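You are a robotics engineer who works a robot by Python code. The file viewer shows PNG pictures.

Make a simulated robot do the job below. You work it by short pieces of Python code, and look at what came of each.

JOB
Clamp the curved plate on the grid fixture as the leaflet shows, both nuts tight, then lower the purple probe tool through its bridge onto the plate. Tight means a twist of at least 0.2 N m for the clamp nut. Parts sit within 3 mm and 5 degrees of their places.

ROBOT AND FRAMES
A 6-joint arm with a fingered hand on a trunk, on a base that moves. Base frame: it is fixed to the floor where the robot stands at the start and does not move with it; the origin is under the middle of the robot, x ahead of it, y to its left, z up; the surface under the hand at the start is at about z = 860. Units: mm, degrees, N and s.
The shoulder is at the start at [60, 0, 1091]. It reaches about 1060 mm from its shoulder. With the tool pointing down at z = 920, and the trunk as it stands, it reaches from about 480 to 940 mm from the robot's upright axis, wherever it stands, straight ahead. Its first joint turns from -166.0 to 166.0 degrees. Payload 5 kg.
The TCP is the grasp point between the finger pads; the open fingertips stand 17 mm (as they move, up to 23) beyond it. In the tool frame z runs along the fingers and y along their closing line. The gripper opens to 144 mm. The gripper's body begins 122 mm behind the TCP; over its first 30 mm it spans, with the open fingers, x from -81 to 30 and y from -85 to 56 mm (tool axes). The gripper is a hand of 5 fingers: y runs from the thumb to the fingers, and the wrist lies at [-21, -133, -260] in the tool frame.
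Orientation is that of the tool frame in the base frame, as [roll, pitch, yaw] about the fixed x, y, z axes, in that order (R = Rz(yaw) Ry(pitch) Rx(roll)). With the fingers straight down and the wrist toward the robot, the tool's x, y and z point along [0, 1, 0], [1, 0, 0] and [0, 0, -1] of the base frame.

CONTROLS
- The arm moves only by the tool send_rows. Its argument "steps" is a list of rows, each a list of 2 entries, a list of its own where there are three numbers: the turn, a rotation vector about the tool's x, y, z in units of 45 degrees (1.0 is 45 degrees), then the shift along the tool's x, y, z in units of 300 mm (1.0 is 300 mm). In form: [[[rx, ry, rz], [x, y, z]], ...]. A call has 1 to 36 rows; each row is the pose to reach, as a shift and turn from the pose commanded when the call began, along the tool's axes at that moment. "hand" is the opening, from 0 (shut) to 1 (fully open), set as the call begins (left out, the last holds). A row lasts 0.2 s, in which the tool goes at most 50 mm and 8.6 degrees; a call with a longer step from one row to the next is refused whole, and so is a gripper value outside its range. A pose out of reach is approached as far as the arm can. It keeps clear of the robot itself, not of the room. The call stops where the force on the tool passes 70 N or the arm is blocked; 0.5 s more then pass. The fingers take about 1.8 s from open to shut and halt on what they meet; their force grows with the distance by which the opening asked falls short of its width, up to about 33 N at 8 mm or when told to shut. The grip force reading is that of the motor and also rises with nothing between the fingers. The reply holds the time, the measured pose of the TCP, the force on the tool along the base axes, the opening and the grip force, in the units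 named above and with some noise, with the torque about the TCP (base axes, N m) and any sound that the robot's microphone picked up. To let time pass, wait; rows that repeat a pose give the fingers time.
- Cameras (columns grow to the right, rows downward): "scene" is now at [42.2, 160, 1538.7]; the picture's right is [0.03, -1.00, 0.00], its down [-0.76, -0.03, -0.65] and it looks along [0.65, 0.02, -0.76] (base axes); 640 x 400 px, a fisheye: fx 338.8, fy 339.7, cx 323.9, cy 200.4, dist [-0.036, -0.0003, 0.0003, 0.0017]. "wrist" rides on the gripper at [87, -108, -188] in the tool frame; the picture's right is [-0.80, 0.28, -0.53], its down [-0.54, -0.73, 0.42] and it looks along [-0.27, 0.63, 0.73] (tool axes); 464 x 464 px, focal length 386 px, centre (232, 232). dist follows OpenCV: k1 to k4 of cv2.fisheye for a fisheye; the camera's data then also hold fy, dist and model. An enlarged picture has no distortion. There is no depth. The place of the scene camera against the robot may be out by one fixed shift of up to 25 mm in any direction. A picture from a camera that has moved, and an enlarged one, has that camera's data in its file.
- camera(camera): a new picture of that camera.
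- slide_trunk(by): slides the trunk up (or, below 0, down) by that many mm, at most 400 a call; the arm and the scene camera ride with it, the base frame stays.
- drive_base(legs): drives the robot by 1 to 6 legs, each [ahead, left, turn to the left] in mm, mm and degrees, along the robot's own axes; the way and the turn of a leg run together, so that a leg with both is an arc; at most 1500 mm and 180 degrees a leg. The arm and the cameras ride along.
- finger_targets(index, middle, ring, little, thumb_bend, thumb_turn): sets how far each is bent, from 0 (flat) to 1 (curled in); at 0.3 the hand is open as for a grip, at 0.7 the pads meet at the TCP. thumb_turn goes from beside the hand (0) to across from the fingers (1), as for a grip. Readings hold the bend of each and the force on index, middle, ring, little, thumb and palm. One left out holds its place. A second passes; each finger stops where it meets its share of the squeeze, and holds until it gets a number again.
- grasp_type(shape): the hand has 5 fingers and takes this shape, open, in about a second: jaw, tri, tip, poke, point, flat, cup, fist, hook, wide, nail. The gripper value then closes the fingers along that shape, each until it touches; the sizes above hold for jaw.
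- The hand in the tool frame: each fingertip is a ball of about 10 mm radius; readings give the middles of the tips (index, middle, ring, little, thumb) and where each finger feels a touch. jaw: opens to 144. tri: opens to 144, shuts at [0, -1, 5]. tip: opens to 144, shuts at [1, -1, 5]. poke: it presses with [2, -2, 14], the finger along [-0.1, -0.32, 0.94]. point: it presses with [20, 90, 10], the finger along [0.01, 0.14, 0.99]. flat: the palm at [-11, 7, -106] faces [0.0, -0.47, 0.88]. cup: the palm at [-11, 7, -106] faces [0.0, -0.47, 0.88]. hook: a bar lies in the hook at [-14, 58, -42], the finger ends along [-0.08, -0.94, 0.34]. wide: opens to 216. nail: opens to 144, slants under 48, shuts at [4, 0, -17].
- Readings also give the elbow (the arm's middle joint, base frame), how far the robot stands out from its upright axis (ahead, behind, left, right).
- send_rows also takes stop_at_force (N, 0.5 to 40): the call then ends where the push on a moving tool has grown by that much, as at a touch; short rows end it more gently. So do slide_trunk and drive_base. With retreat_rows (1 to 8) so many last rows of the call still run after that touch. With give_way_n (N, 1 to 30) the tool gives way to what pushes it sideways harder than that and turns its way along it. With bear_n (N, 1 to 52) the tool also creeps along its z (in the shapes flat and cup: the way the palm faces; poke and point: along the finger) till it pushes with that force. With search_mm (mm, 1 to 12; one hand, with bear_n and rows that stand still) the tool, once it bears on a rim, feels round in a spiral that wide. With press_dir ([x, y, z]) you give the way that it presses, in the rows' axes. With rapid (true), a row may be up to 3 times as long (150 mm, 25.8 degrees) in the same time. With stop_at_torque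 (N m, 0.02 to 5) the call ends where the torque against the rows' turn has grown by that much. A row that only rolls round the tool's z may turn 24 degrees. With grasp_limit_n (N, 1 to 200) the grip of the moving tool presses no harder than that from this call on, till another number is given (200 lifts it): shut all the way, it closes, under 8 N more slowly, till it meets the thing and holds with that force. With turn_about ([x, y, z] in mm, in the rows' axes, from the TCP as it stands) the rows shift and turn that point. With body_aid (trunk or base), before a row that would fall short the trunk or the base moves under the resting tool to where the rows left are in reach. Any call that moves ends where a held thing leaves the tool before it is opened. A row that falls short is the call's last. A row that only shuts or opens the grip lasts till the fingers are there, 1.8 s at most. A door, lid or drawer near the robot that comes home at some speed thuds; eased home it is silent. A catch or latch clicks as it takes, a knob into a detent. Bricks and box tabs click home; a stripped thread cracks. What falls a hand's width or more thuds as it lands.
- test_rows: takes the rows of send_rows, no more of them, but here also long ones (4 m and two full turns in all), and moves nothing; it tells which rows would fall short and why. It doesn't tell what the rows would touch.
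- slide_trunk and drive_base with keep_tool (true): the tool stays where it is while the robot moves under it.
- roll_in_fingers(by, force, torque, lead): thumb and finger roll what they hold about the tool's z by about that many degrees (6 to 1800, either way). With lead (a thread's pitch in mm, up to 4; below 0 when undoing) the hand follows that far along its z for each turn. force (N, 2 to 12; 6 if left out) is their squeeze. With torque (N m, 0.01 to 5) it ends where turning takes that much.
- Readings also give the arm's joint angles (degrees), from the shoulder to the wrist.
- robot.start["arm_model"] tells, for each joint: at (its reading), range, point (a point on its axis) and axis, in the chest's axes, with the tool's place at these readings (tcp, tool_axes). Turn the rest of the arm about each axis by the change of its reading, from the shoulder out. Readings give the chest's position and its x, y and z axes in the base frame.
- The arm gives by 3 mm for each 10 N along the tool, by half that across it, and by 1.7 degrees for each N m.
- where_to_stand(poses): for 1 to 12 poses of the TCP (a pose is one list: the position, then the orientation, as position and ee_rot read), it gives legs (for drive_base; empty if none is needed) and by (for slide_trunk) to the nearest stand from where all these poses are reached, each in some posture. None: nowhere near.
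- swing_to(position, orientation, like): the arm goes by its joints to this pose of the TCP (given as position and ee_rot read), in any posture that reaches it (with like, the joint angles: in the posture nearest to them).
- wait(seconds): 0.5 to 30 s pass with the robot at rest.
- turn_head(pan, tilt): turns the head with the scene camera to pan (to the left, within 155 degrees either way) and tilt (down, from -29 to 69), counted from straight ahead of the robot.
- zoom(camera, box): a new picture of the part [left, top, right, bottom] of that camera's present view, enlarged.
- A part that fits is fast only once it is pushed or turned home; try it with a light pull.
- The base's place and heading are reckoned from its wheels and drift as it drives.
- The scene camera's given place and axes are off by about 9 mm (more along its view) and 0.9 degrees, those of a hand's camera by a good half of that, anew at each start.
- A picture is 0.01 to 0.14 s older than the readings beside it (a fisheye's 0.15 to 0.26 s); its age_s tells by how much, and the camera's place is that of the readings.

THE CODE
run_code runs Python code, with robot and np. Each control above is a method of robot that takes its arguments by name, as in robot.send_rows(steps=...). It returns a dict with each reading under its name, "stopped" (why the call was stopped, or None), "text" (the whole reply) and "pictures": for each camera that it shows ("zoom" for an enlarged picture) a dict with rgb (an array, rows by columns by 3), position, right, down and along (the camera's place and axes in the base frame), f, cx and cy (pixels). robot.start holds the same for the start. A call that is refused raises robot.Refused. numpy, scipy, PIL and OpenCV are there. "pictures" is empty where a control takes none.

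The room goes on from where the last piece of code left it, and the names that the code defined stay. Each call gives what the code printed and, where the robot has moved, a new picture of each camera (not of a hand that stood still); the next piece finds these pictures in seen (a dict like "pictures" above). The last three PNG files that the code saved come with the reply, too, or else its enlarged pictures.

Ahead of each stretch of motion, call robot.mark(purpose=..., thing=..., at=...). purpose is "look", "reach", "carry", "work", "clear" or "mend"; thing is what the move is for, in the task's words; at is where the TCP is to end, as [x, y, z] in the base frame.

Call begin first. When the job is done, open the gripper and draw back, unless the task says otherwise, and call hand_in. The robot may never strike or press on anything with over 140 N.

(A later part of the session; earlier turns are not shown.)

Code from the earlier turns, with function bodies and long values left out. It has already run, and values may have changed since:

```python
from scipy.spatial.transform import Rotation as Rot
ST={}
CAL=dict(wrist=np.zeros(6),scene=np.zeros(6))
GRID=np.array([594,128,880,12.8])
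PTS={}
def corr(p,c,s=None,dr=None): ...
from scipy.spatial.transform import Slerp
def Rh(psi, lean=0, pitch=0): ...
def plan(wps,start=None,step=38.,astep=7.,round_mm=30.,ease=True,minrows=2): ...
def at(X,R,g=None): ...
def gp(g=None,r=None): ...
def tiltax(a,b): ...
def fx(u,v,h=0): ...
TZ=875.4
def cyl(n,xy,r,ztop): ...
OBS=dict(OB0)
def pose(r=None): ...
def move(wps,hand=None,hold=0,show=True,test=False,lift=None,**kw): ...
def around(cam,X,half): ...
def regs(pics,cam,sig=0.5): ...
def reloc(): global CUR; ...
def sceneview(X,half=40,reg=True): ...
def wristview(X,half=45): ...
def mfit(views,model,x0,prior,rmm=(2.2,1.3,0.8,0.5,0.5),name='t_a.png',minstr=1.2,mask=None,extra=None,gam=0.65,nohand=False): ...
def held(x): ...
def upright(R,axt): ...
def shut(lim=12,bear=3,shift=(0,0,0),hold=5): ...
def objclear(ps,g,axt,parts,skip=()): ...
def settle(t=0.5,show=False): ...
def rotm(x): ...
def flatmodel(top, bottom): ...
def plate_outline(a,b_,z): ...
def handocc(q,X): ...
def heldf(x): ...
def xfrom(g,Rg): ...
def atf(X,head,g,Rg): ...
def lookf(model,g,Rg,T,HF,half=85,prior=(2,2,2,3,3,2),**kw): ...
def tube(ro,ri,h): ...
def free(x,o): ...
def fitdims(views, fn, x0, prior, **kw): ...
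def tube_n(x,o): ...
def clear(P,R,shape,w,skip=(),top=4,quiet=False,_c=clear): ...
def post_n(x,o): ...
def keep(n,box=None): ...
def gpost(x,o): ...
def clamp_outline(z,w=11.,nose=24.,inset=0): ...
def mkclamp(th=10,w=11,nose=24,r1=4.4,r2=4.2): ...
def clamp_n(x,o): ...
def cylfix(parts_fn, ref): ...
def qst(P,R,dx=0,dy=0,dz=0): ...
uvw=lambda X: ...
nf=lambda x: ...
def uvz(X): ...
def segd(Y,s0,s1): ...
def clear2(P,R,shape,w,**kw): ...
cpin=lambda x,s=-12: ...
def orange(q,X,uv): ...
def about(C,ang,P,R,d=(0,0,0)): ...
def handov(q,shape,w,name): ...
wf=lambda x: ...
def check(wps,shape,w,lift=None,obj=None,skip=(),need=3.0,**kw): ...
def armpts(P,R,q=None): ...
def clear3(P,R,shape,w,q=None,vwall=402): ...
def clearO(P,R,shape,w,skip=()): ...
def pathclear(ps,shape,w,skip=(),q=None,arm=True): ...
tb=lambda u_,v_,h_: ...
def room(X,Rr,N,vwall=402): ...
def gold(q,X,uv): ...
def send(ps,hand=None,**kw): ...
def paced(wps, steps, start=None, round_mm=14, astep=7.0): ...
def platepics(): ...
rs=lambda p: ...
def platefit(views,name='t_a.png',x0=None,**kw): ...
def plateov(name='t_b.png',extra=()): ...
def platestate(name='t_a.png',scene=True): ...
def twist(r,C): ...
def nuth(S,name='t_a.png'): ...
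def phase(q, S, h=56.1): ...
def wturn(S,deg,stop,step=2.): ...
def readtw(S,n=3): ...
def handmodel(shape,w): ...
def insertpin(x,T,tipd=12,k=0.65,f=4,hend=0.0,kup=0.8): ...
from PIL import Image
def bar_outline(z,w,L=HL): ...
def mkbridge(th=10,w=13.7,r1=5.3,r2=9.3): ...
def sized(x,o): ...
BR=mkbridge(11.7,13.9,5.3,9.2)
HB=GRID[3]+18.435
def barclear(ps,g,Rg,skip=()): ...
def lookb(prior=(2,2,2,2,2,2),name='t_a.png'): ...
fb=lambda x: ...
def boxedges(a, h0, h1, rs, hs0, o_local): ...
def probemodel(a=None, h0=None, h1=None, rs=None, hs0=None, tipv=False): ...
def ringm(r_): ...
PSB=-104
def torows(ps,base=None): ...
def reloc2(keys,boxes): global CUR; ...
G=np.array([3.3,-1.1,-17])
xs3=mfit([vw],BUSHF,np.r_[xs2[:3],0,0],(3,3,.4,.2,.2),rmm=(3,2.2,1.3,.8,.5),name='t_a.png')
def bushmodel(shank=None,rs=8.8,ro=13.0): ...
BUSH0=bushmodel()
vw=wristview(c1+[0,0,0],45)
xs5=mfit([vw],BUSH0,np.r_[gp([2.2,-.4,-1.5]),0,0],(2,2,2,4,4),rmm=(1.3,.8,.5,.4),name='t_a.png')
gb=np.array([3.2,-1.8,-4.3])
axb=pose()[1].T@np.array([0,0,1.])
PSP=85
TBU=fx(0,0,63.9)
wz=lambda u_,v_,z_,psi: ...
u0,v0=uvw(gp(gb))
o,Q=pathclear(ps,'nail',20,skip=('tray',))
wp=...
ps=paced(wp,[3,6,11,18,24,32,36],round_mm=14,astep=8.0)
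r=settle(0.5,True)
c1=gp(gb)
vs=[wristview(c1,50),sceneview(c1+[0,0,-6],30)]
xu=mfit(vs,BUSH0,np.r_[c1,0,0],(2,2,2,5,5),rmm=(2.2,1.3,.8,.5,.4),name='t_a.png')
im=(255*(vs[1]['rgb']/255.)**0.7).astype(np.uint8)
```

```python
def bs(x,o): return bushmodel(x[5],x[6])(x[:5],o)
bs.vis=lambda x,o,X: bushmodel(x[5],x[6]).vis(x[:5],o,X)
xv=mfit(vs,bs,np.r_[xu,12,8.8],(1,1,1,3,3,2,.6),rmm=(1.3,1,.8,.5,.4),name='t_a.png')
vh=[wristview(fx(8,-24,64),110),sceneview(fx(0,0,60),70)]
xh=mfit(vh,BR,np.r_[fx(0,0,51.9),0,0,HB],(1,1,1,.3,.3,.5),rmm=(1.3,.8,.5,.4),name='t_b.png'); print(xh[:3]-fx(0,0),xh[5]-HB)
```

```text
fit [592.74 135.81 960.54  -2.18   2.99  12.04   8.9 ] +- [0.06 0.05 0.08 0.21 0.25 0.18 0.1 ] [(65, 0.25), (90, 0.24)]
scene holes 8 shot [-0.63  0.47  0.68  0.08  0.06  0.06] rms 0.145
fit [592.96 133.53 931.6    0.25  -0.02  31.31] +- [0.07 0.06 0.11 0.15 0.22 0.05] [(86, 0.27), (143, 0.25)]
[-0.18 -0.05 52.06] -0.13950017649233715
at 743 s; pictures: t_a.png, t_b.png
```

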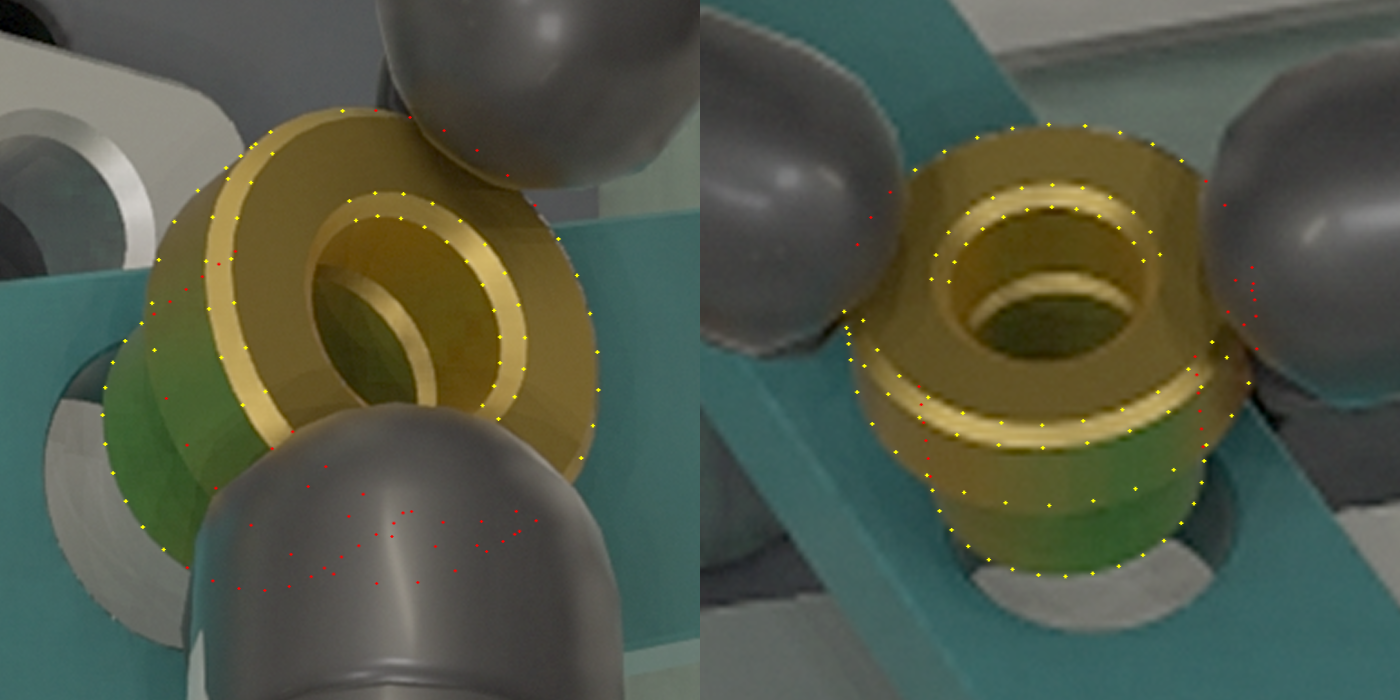

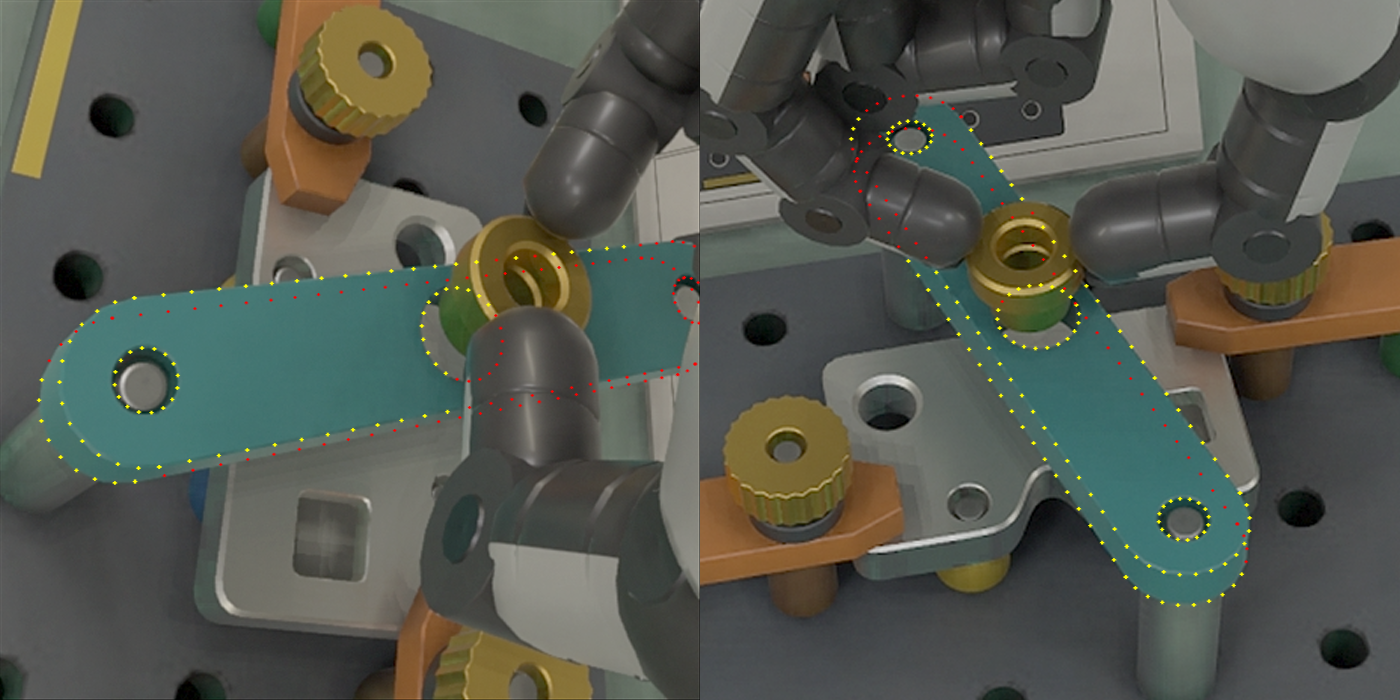

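```python
BUSH=bushmodel(12,8.9); TBU=np.r_[xh[:2],xh[2]+11.85]
x=xv[:5]; P,R=pose(); gb,axb=held(x); tipw=x[:3]-12*tiltax(*x[3:5]); gt=R.T@(tipw-P)
RU=Slerp([0,1],Rot.from_matrix(np.array([R,upright(R,axb)])))(0.9).as_matrix(); xy=tipw[:2]+0.65*(TBU[:2]-tipw[:2])
r=move([at(np.r_[xy,TBU[2]+1.8],RU,gt)],step=2,astep=1.0,round_mm=0.2); settle()
def looku():
    global gb,axb
    reloc(); c1=gp(gb); a=pose()[1]@axb; vs=[wristview(c1,50),sceneview(c1+[0,0,-6],70)]
    x=mfit(vs,BUSH,np.r_[c1,np.degrees(np.arcsin(a[:2]))],(1.5,1.5,1.5,3,3),rmm=(1.5,1,.8,.5,.4),name='t_a.png'); gb,axb=held(x)
    print('flange-T',x[:3]-TBU,'tip-T',x[:3]-12*tiltax(*x[3:5])-TBU,'in tool',gb); return x
x=looku()
```

```text
t 744.4 pos [595.9, 133.7, 954.3] F [1.0, -0.1, -0.1] T [0.02, -0.02, -0.02] w 16.1 gf 12.3 ff [9.9, 0.0, 0.0, 0.0, 9.6, 0.0]
   | touch: [[3.6, 10.5, -7.6], -, -, -, [2.7, -14.8, -8.9]]
   rows 6 miss [-0.31 -0.78  0.04] [-0.25 -0.01 -0.01] q [-3.4, -10.3, 0.0, 122.7, 20.7, 82.6, -121.8]
wrist holes 5 shot [-0.1   0.75 -0.09  0.03  0.    0.14] rms 0.125
  tool moved by [-0.38  1.06 -0.04]
scene holes 8 shot [-0.16  0.69  0.18  0.09  0.04  0.06] rms 0.155
fit [591.82 133.91 956.99  -0.15  -0.59] +- [0.06 0.07 0.1  0.18 0.28] [(65, 0.27), (94, 0.26)]
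flange-T [-1.14  0.38 13.54] tip-T [-1.11  0.51  1.54] in tool [ 3.84 -1.34 -2.77]
at 745 s; pictures: scene, wrist, t_a.png
```

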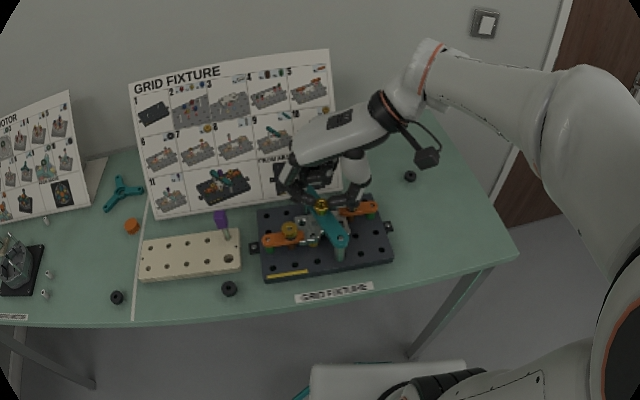

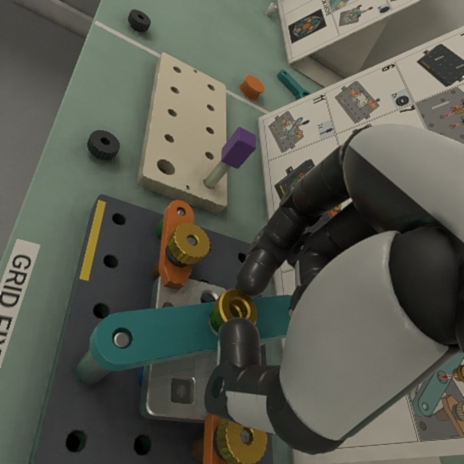

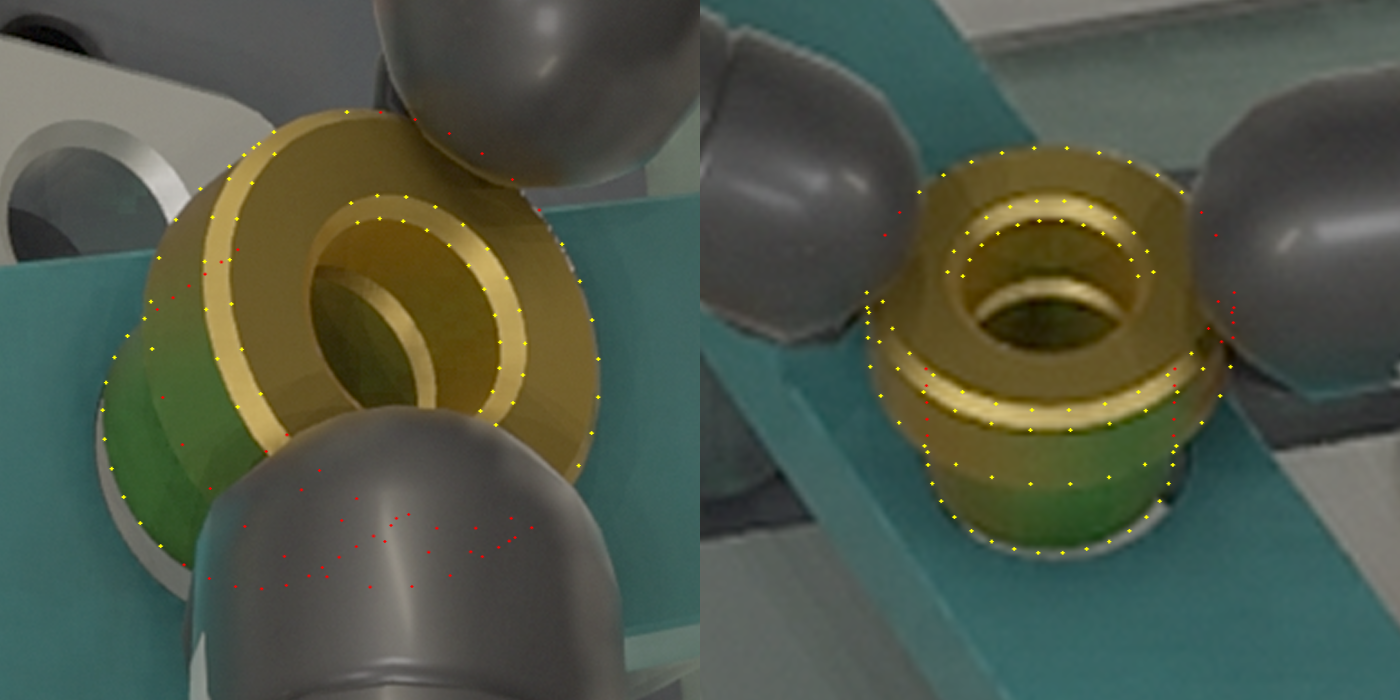

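```python
P,R=pose(); tipw=x[:3]-12*tiltax(*x[3:5]); gt=R.T@(tipw-P); xy=tipw[:2]+0.8*(TBU[:2]-tipw[:2])
r=move([at(np.r_[xy,tipw[2]-0.3],R,gt),at(np.r_[xy,TBU[2]-12.6],R,gt)],step=2,astep=1.0,round_mm=0.2,stop_at_force=3); settle(0.5,True)
x=looku()
```

```text
t 747.7 pos [597.2, 132.9, 942.4] F [-0.5, 0.4, -0.3] T [-0.01, 0.02, 0.02] w 16.1 gf 12.8 ff [10.0, 0.0, 0.0, 0.0, 9.9, 0.0]
   | touch: [[2.9, 11.2, -7.1], -, -, -, [1.8, -14.0, -7.6]]
   | stopped in row 10: the force on the tool changed by as much as was asked; the commanded pose now lies on the row's line, as far along as the tool got
   rows 10 miss [ 0.64 -1.85  2.35] [ 0.26  0.16 -0.06] q [-3.0, -9.4, 0.0, 123.8, 22.1, 81.3, -123.2]
t 748.2 pos [596.9, 133.3, 942.3] F [1.2, -0.4, -0.1] T [-0.01, 0.02, 0.0] w 16.1 gf 11.9 ff [10.3, 0.0, 0.1, 0.0, 10.6, 0.0]
   | mean force: [0.11, -0.57, 0.63]
   | touch: [[3.1, 10.9, -7.5], -, -, -, [1.5, -13.4, -8.5]]
wrist holes 4 shot [-0.56  0.98  0.06  0.05  0.05  0.07] rms 0.26
  tool moved by [-0.85  1.26  0.09]
scene holes 8 shot [-0.24  0.64  0.31  0.08  0.05  0.06] rms 0.145
fit [593.06 134.   944.1   -0.17  -1.38] +- [0.07 0.08 0.11 0.23 0.36] [(62, 0.3), (95, 0.29)]
flange-T [0.1  0.47 0.66] tip-T [  0.13   0.76 -11.34] in tool [ 3.17 -0.49 -1.57]
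at 748 s; pictures: scene, wrist, t_a.png
```

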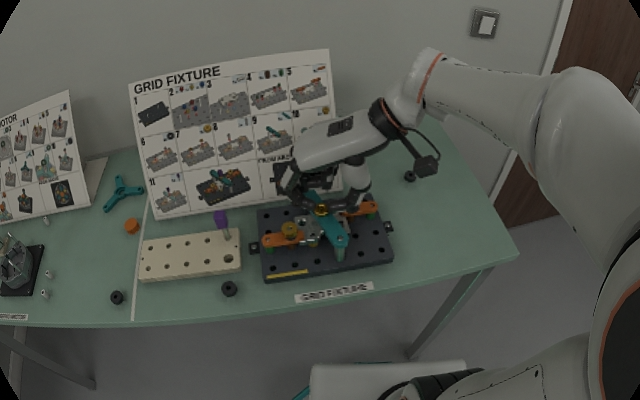

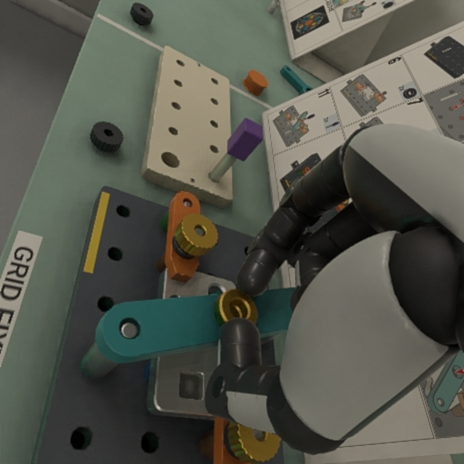

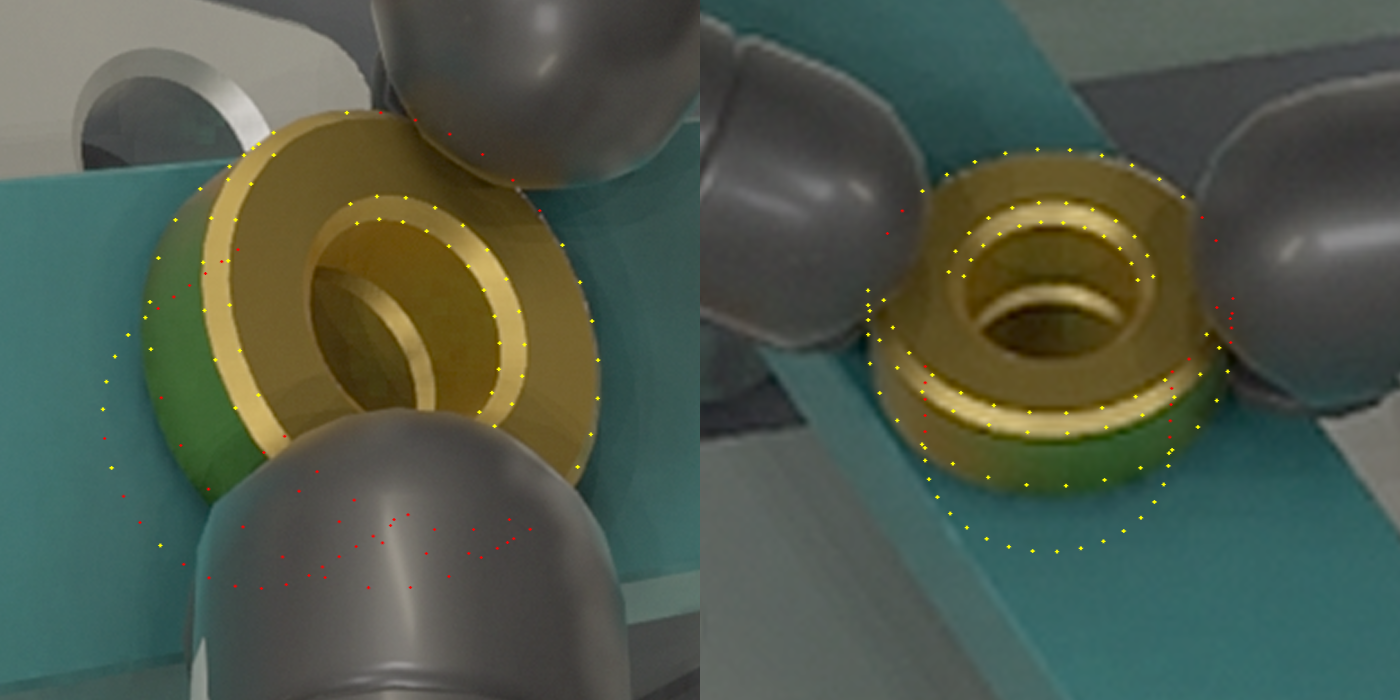

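```python
cyl('bush',TBU,13,TBU[2]+8); P,R=pose()
robot.mark(purpose='clear',thing='bush',at=[float(P[0]),float(P[1]),float(P[2]+26)])
r=move([],lift=[0,0,1.5,8,18,26],hand=0.25)
reloc(); vs=[wristview(TBU,50),sceneview(TBU,70)]
xu=mfit(vs,BUSH0,np.r_[TBU,0,0],(1.5,1.5,1.5,3,3),rmm=(1.5,1,.8,.5,.4),name='t_a.png'); print(xu[:3]-TBU)
PRB=probemodel(hs0=1); cp=PTS['probe']; sS=regs([around('scene',fx(0,0),62)],'scene')
v2=corr(around('scene',cp+[0,0,38],42),CAL['scene'],sS); v2['cam']='scene'; vp=[wristview(cp+[0,0,38],55),v2]
xp=mfit(vp,PRB,np.r_[cp,0,0,13,19.6,38,70,5.95],(.5,.5,.1,2,2,3,.5,3,3,.3),rmm=(3,2.2,1.3,0.8,0.5),name='t_b.png')
```

```text
t 750.8 pos [599.2, 133.9, 968.8] F [1.1, 0.1, 0.5] T [-0.05, -0.05, -0.01] w 35.4 gf 0.0 ff [0.0, 0.0, 0.0, 0.0, 0.0, 0.1]
   rows 6 miss [ 1.5  -0.23  0.18] [-0.08 -0.12 -0.08] q [-3.2, -10.6, 0.0, 121.2, 19.9, 84.5, -121.5]
wrist holes 3 shot [-0.22  0.44  0.    0.03  0.02  0.03] rms 0.21
  tool moved by [-0.35  0.58  0.03]
scene holes 8 shot [-0.68  0.5   0.67  0.07  0.06  0.06] rms 0.15
fit [593.1  133.78 944.     0.29  -0.46] +- [0.07 0.08 0.11 0.33 0.32] [(63, 0.29), (83, 0.24)]
[0.14 0.25 0.56]
scene holes 7 shot [-0.2   0.63  0.14  0.09  0.04  0.06] rms 0.115
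fit [576.37 315.12 875.41  -0.19  -0.31   9.25  19.24  42.67  73.6    5.96] +- [0.09 0.12 0.1  0.1  0.14 0.25 0.06 0.15 0.14 0.04] [(95, 0.31), (89, 0.55)]
at 751 s; pictures: scene, wrist, t_a.png, t_b.png
```

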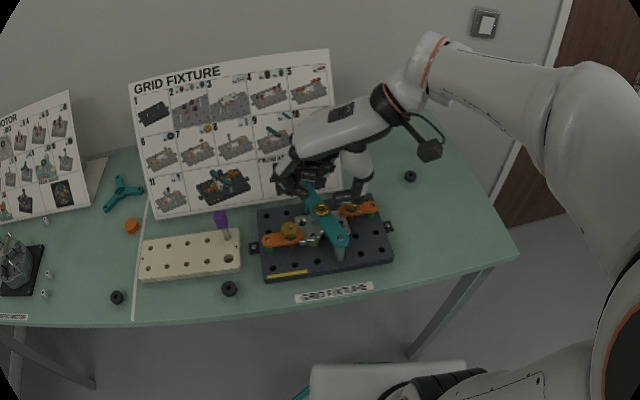

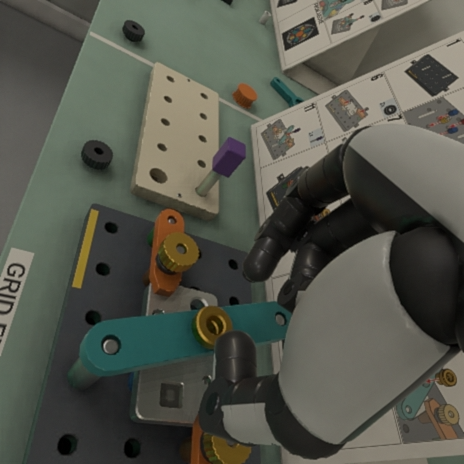

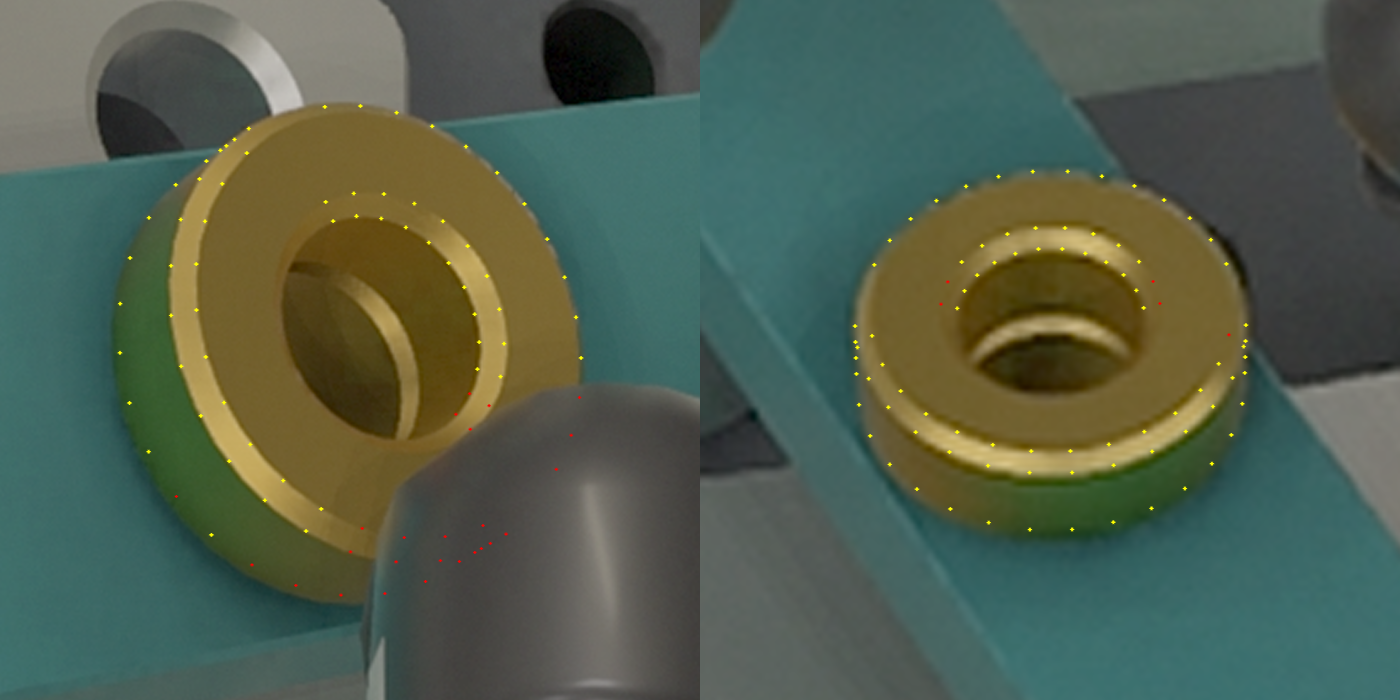

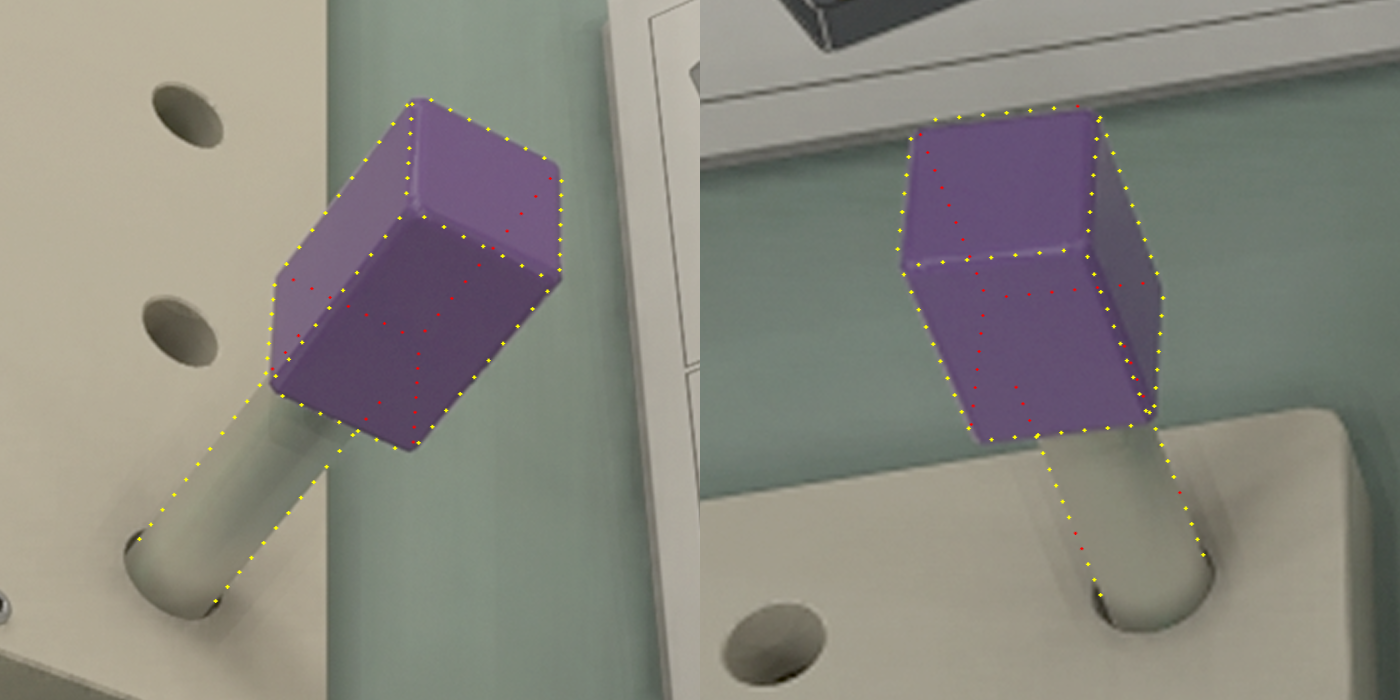

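```python
PTS['probe']=np.r_[576.1,315.1,TZ]; cyl('probe',PTS['probe'],11,TZ+74); HP=11.5
pz=lambda z_,psi=HP+90,d=(0,0): at(np.r_[PTS['probe'][:2]+d,z_],Rh(psi,0,2),G)
wp=[at(np.r_[fx(-120,20)[:2],987],Rh(97,0,2),G),pz(978),pz(TZ+68)]
ps=plan(wp,step=6,astep=1.5,round_mm=16); o,Q=pathclear(ps,'nail',35); print(o[:5],len(ps)); print(Q.min(0).round(),Q.max(0).round())
print(clearO(*pz(TZ+62),'nail',35),clearO(*pz(TZ+62),'nail',14,('probe',)))
ps=plan(wp,step=30,round_mm=16); t=robot.test_rows(steps=torows(ps))['text'].split('\n')[0]; print(len(ps),t,pathclear(ps,'nail',35,arm=False)[:2])
if t.startswith('every row') and o[0][0]>4:
    robot.mark(purpose='reach',thing='purple probe tool',at=[float(v_) for v_ in pz(TZ+62)[0]])
    r=send(ps); settle(); 
    cp=PTS['probe']; sS=regs([around('scene',fx(0,0),62)],'scene')
    PRB=probemodel(19.4,42.7,73.6,5.96,1)
    vp=[wristview(cp+[0,0,40],60)]
    xp=mfit(vp,PRB,np.r_[cp,0,0,HP],(3,3,1,.6,.6,3),rmm=(3,2.2,1.3,0.8,0.5),name='t_a.png'); print(xp[:3]-cp,gp(G)-xp[:3]-62*tiltax(*xp[3:5]))
```

```text
[(4.9, 'probe', 'th0', 36), (20.4, 'bush', 'th0', 7), (68.4, 'grid', 'lit1', 38), (103.3, 'gridfoot', 'th0', 38), (241.0, 'spider', 'lit1', 38)] 39
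[ -30.  -10.  110.   20.   69. -121.    0.] [  -4.    3.  121.   25.   84. -110.    0.]
(4.9, 'probe', 'th0') (37.0, 'clampL', 'th0')
10 every row is in reach [(4.9, 'probe', 'th0', 9), (20.9, 'bush', 'th0', 2)]
t 753.2 pos [578.6, 316.6, 924.6] F [0.1, 0.1, 0.4] T [-0.05, -0.01, -0.02] w 35.4 gf 0.0 ff [0.0, 0.0, 0.0, 0.0, 0.1, 0.0]
   rows 10 miss [-0.2  -0.41 -0.92] [-0.16  0.02  0.05] q [-30.4, 2.8, 0.0, 112.4, 24.6, 69.5, -111.7]
scene holes 7 shot [-0.41  0.47  0.48  0.09  0.05  0.07] rms 0.17
fit [576.39 313.72 873.97   0.2    0.52   7.92] +- [0.19 0.36 0.5  0.13 0.23 0.22] [(68, 0.32)]
[ 0.29 -1.38 -1.43] [-0.76  0.26  6.2 ]
at 754 s; pictures: scene, wrist, t_a.png
```

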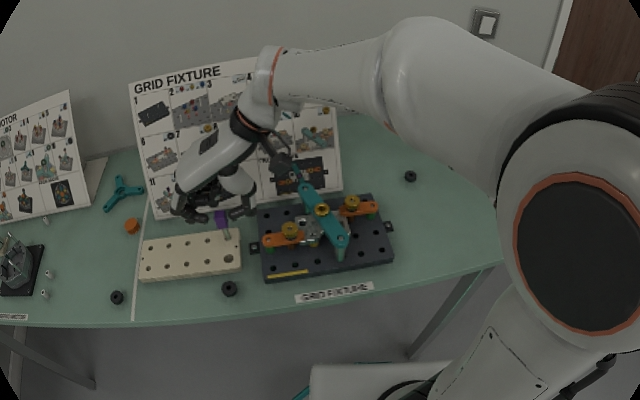

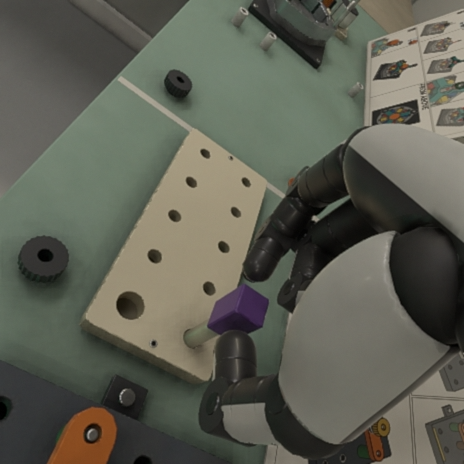

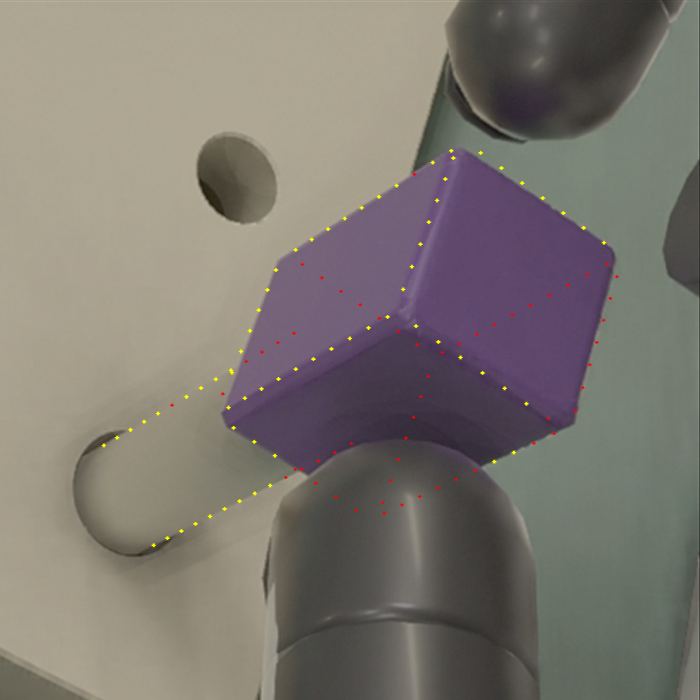

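```python
def probe2(sz=None,hs0=1,tip=None,rr=1.3):
    # x = reference (3), tilts, heading [, a, b, h0, h1, rs]; outline edges only
    def geo(x,o):
        A_,B_,H0,H1,RS=(x[6:11] if sz is None else sz); R=rotm(x); ol=R.T@(o-x[:3]); hs=np.array([A_/2,B_/2,(H1-H0)/2])-rr; c=np.array([0,0,(H0+H1)/2]); Xs=[];Ts=[];V_=[]
        for k in range(3):
            i,j=[a for a in range(3) if a!=k]; e=np.eye(3)
            for si in (1,-1):
                for sj in (1,-1):
                    p=c+si*hs[i]*e[i]+sj*hs[j]*e[j]; d=ol-p; m=np.cross(e[k],d); m/=np.linalg.norm(m)
                    if m@(si*e[i]+sj*e[j])<0: m=-m
                    n=10 if k==2 else 7; t=np.linspace(-.88,.88,n)[:,None]*hs[k]
                    Xs.append(p+rr*m+t*e[k]); Ts.append(np.tile(e[k],(n,1))); V_+=[(si*d[i]>0)!=(sj*d[j]>0)]*n
        n=np.cross([0,0,1.],ol); n/=np.linalg.norm(n); z=np.linspace(hs0+1,H0-1,16)[:,None]*np.array([0,0,1.])
        for s_ in (1,-1):
            Xl=z+s_*n*RS; d=ol-Xl; d/=np.linalg.norm(d,axis=1)[:,None]; S=Xl[:,None]+d[:,None]*np.arange(1,60,.8)[None,:,None]
            Xs.append(Xl); Ts.append(np.tile([0,0,1.],(16,1))); V_+=list(~(np.abs(S-c)<hs+rr+0.6).all(2).any(1))
        if tip is not None:
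            ee=np.cross(n,[0,0,1.]); t=np.radians(np.linspace(-75,75,12))[:,None]; Xs.append(np.array([0,0,tip[0]])+tip[1]*(np.cos(t)*ee+np.sin(t)*n)); Ts.append(-np.sin(t)*ee+np.cos(t)*n); V_+=[True]*12
        return x[:3]+np.concatenate(Xs)@R.T,np.concatenate(Ts)@R.T,np.array(V_)
    m=lambda x,o: geo(x,o)[:2]
    m.vis=lambda x,o,X: geo(x,o)[2]; return m
xw=mfit(vp,probe2(),np.r_[xp[:5],11,19,20,42.7,73.6,5.96],(2,2,.3,.6,.6,4,2,2,1,1,.1),rmm=(1.5,1.3,0.8,0.5),name='t_a.png')
xsn=mfit([ST['s4_tray']],probe2(),np.r_[576.3,315.1,TZ,0,0,11,19,20,42.7,73.6,5.96],(.3,.3,.1,.6,.6,4,2,2,1,1,.1),rmm=(1.5,1.3,0.8,0.5),name='t_b.png',nohand=True)
```

```text
fit [576.29 313.53 873.97   0.23   0.61  10.71  19.17  19.39  42.35  73.96   5.96] +- [0.32 0.66 0.3  0.24 0.47 0.56 0.17 0.2  0.73 0.64 0.05] [(50, 0.23)]
fit [576.3  314.95 875.39  -0.01  -0.24  12.12  19.88  19.09  41.51  74.12   5.94] +- [0.25 0.16 0.1  0.39 0.23 0.69 0.41 0.13 0.53 0.62 0.06] [(68, 0.24)]
at 754 s; pictures: t_a.png, t_b.png
```

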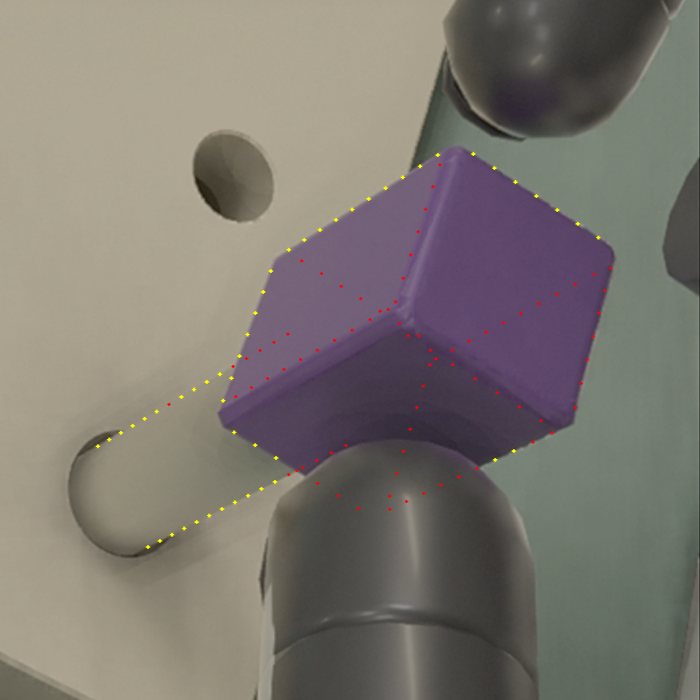

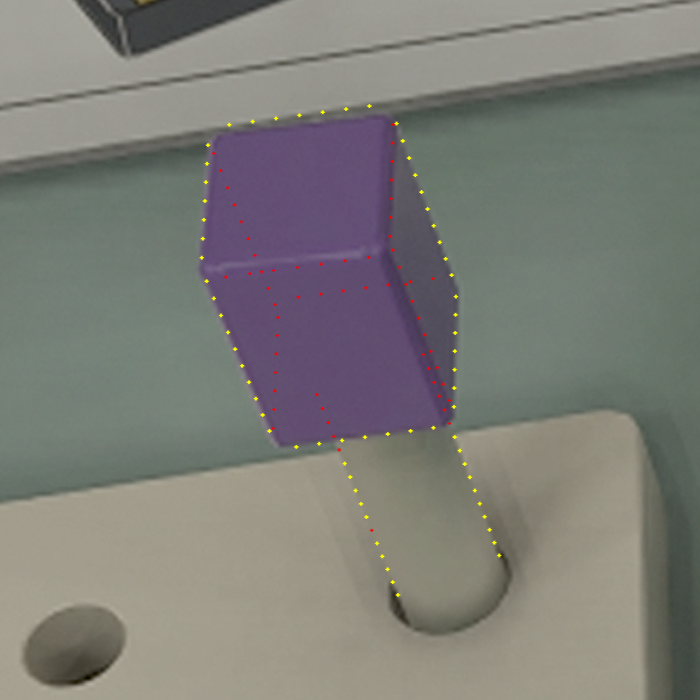

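```python
PSZ=(19.2,19.2,42.3,73.8,5.96); PRB=probe2(PSZ)
P,R=pose(); g0=gp(G); tgt=xw[:3]+61.5*tiltax(*xw[3:5])
r=move([at(np.r_[g0[:2]+0.7*(tgt[:2]-g0[:2]),tgt[2]],R,G)],step=4,minrows=3)
r=shut(lim=14,bear=0,hold=3); print(r['fingertips'][0],r['fingertips'][4])
if r['gripper_width']>8 and min(r['finger forces'][0],r['finger forces'][4])>3:
    OBS.pop('probe'); robot.mark(purpose='carry',thing='purple probe tool',at=[float(v_) for v_ in fx(0,0,85)])
    r=move([],lift=[1.5,5,10,16,22,27]); settle(0.5,True)
    c1=gp(G)-[0,0,61.5]; vp=[wristview(c1+[0,0,30],65)]
    v2=corr(around('scene',c1+[0,0,30],50),CAL['scene'],sS); v2['cam']='scene'; ST['s5_probe']=v2
    xp=mfit(vp,probe2(PSZ,-8),np.r_[c1,0,0,11],(2,2,1,3,3,3),rmm=(3,2.2,1.3,0.8,0.5),name='t_a.png'); print(heldf(xp)[0])
    im=(255*(v2['rgb']/255.)**0.7).astype(np.uint8); Image.fromarray(im).resize((1000,1000),Image.BICUBIC).save('t_b.png')
```

```text
t 754.9 pos [579.3, 316.1, 916.5] F [1.4, 0.7, -0.9] T [0.0, 0.02, -0.05] w 35.4 gf 0.0 ff [0.1, 0.1, 0.0, 0.0, 0.1, 0.0]
   rows 4 miss [ 0.03 -0.22 -1.  ] [-0.03 -0.02  0.04] q [-30.4, 3.2, 0.0, 113.0, 25.3, 68.5, -112.2]
t 757.1 pos [579.4, 316.1, 916.5] F [-0.2, 0.2, 0.1] T [-0.01, -0.02, -0.02] w 12.4 gf 13.9 ff [12.3, 0.1, 0.1, 0.0, 12.1, 0.1]
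   | mean force: [-0.07, 0.1, 0.18]
   | touch: [[4.8, 7.4, -15.2], -, -, -, [2.5, -12.0, -16.1]]
   rows 4 miss [ 0.07 -0.11 -0.5 ] [-0.02 -0.01 -0.03] q [-30.4, 3.2, 0.0, 113.0, 25.4, 68.5, -112.3]
[4.8, 15.1, -16.3] [3.7, -20.1, -17.8]
t 758.8 pos [581.2, 317.0, 945.3] F [-0.9, -0.5, -1.0] T [-0.02, 0.01, 0.0] w 12.4 gf 13.9 ff [12.3, 0.0, 0.1, 0.1, 12.3, 0.0]
   | touch: [[3.6, 7.2, -15.1], -, -, -, [2.2, -12.3, -16.1]]
   rows 6 miss [0.93 0.39 0.65] [-0.01 -0.   -0.02] q [-30.3, 1.8, 0.0, 110.5, 22.7, 71.9, -110.4]
t 759.3 pos [581.1, 317.0, 945.2] F [-0.1, 0.1, -0.8] T [-0.03, 0.01, -0.02] w 12.4 gf 14.0 ff [12.4, 0.1, 0.0, 0.0, 12.3, 0.0]
   | mean force: [-0.35, -0.16, -0.65]
   | touch: [[4.2, 7.1, -14.7], -, -, -, [2.6, -12.1, -16.2]]
fit [578.18 313.44 901.05  -0.05   2.02  12.49] +- [0.24 0.49 0.84 0.27 0.64 0.59] [(46, 0.23)]
[ 3.12 -4.1  43.78]
at 759 s; pictures: scene, wrist, t_a.png, t_b.png
```

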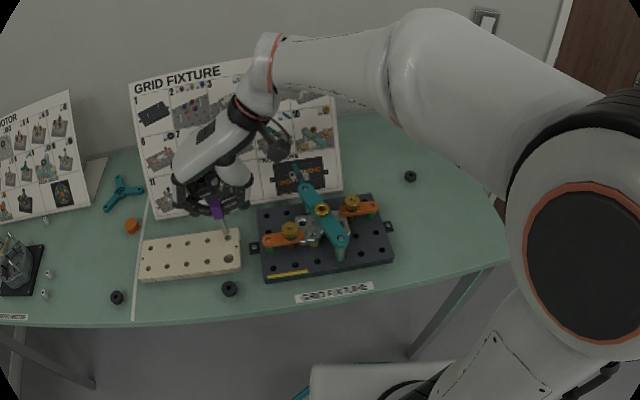

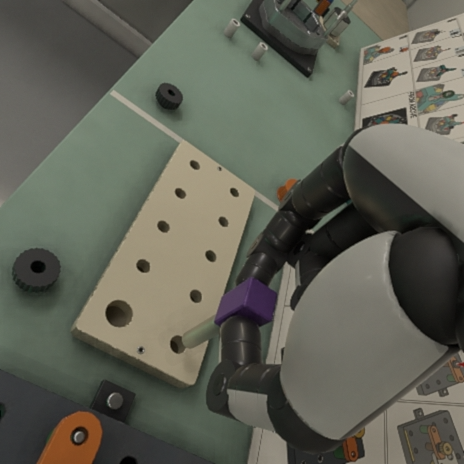

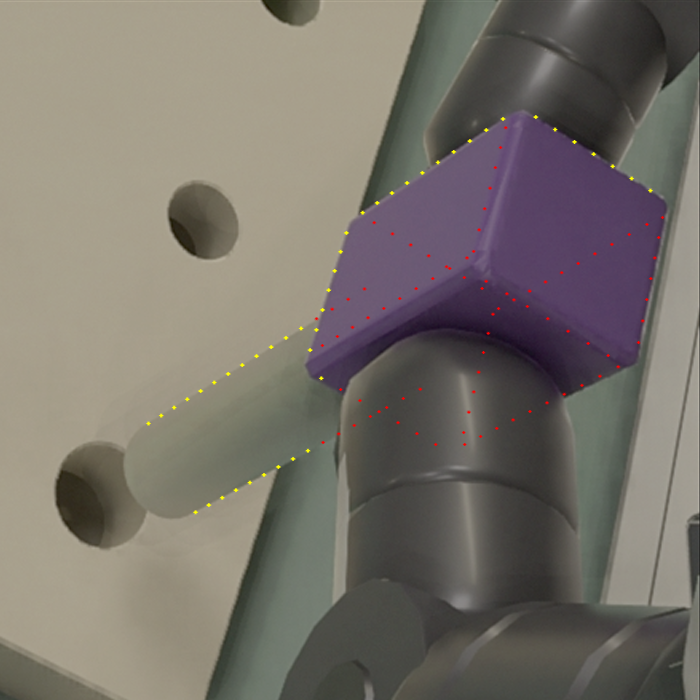

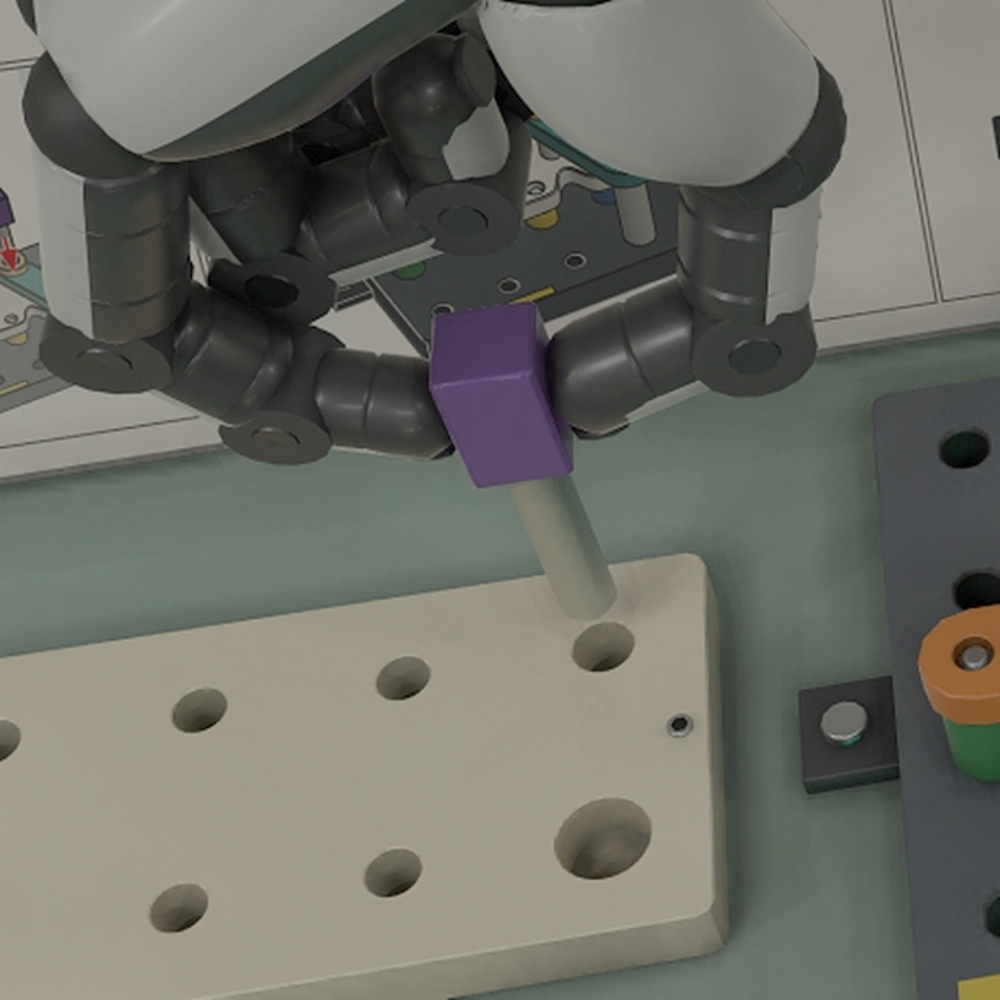

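```python
def pt(x,o): return probe2(PSZ,-6,(x[6],5.6))(x[:6],o)
pt.vis=lambda x,o,X: probe2(PSZ,-6,(x[6],5.6)).vis(x[:6],o,X)
x1=mfit(vp,pt,np.r_[xp,-10],(1,1,1,1,1,1,3),rmm=(3,2.2,1.3,0.8,0.5),name='t_c.png')
x2=mfit([v2],pt,np.r_[xp[:3]+[0,1.3,1.4],xp[3:],-10],(1,1,1,1,1,1,3),rmm=(3,2.2,1.3,0.8,0.5),name='t_b.png',nohand=True)
TIPZ=(x1[6]+x2[6])/2; print(TIPZ)
xm=xp.copy(); xm[3:6]=[0,1,12.2]; xm[:2]=(xp[:3]+60*tiltax(*xp[3:5])-60*tiltax(0,1))[:2]; gP,RP=heldf(xm)
TOPB=np.r_[xu[:2],xu[2]+7.8]; HD=GRID[3]
wp=[atf(np.r_[fx(-176,22)[:2],945],HD,gP,RP),atf(np.r_[fx(-120,14)[:2],978],HD,gP,RP),atf(np.r_[fx(-14,2)[:2],982],HD,gP,RP),atf(TOPB+[0,0,14-TIPZ],HD,gP,RP),atf(TOPB+[0,0,5-TIPZ],HD,gP,RP)]
ps=paced(wp,[10,20,28],round_mm=14); o,Q=pathclear(ps,'nail',13); print(o[:4],Q.min(0).round(),Q.max(0).round())
print(objclear(ps[:-1],gP,RP[:,2],[(6,TIPZ)],()),len(ps),robot.test_rows(steps=torows(ps))['text'].split('\n')[0]); print(np.round([np.r_[uvw(P_+R_@gP),(P_+R_@gP)[2]+TIPZ] for P_,R_ in ps],1))
```

```text
fit [578.05 313.18 901.47  -0.02   1.92  12.64  -8.64] +- [0.2  0.42 0.73 0.22 0.51 0.52 0.8 ] [(58, 0.25)]
fit [576.57 314.76 901.96   0.34   1.11  12.74  -9.32] +- [0.58 0.34 0.8  0.55 0.33 0.55 0.83] [(84, 0.25)]
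-8.981797953239
[(60.1, 'clampL', 'th0', 0), (64.5, 'bush', 'th0', 10), (81.7, 'nutL', 'th0', 2), (82.9, 'grid', 'lit1', 0)] [ -30.   -7.  107.    8.   73. -135.    0.] [  -6.    2.  111.   22.  101. -110.    0.]
(11.1, 'bush') 11 every row is in reach
[[-178.8   25.1  902.5]
 [-177.2   23.3  921.7]
 [-162.7   20.1  943.9]
 [-139.6   16.8  957.5]
 [-115.7   13.6  968.2]
 [ -89.2   10.5  970.2]
 [ -60.9    7.3  971.2]
 [ -34.1    4.3  972.3]
 [ -13.8    1.9  970.9]
 [  -0.6    0.1  962.5]
 [  -0.2    0.   956.8]]
at 759 s; pictures: scene, wrist, t_c.png, t_b.png
```

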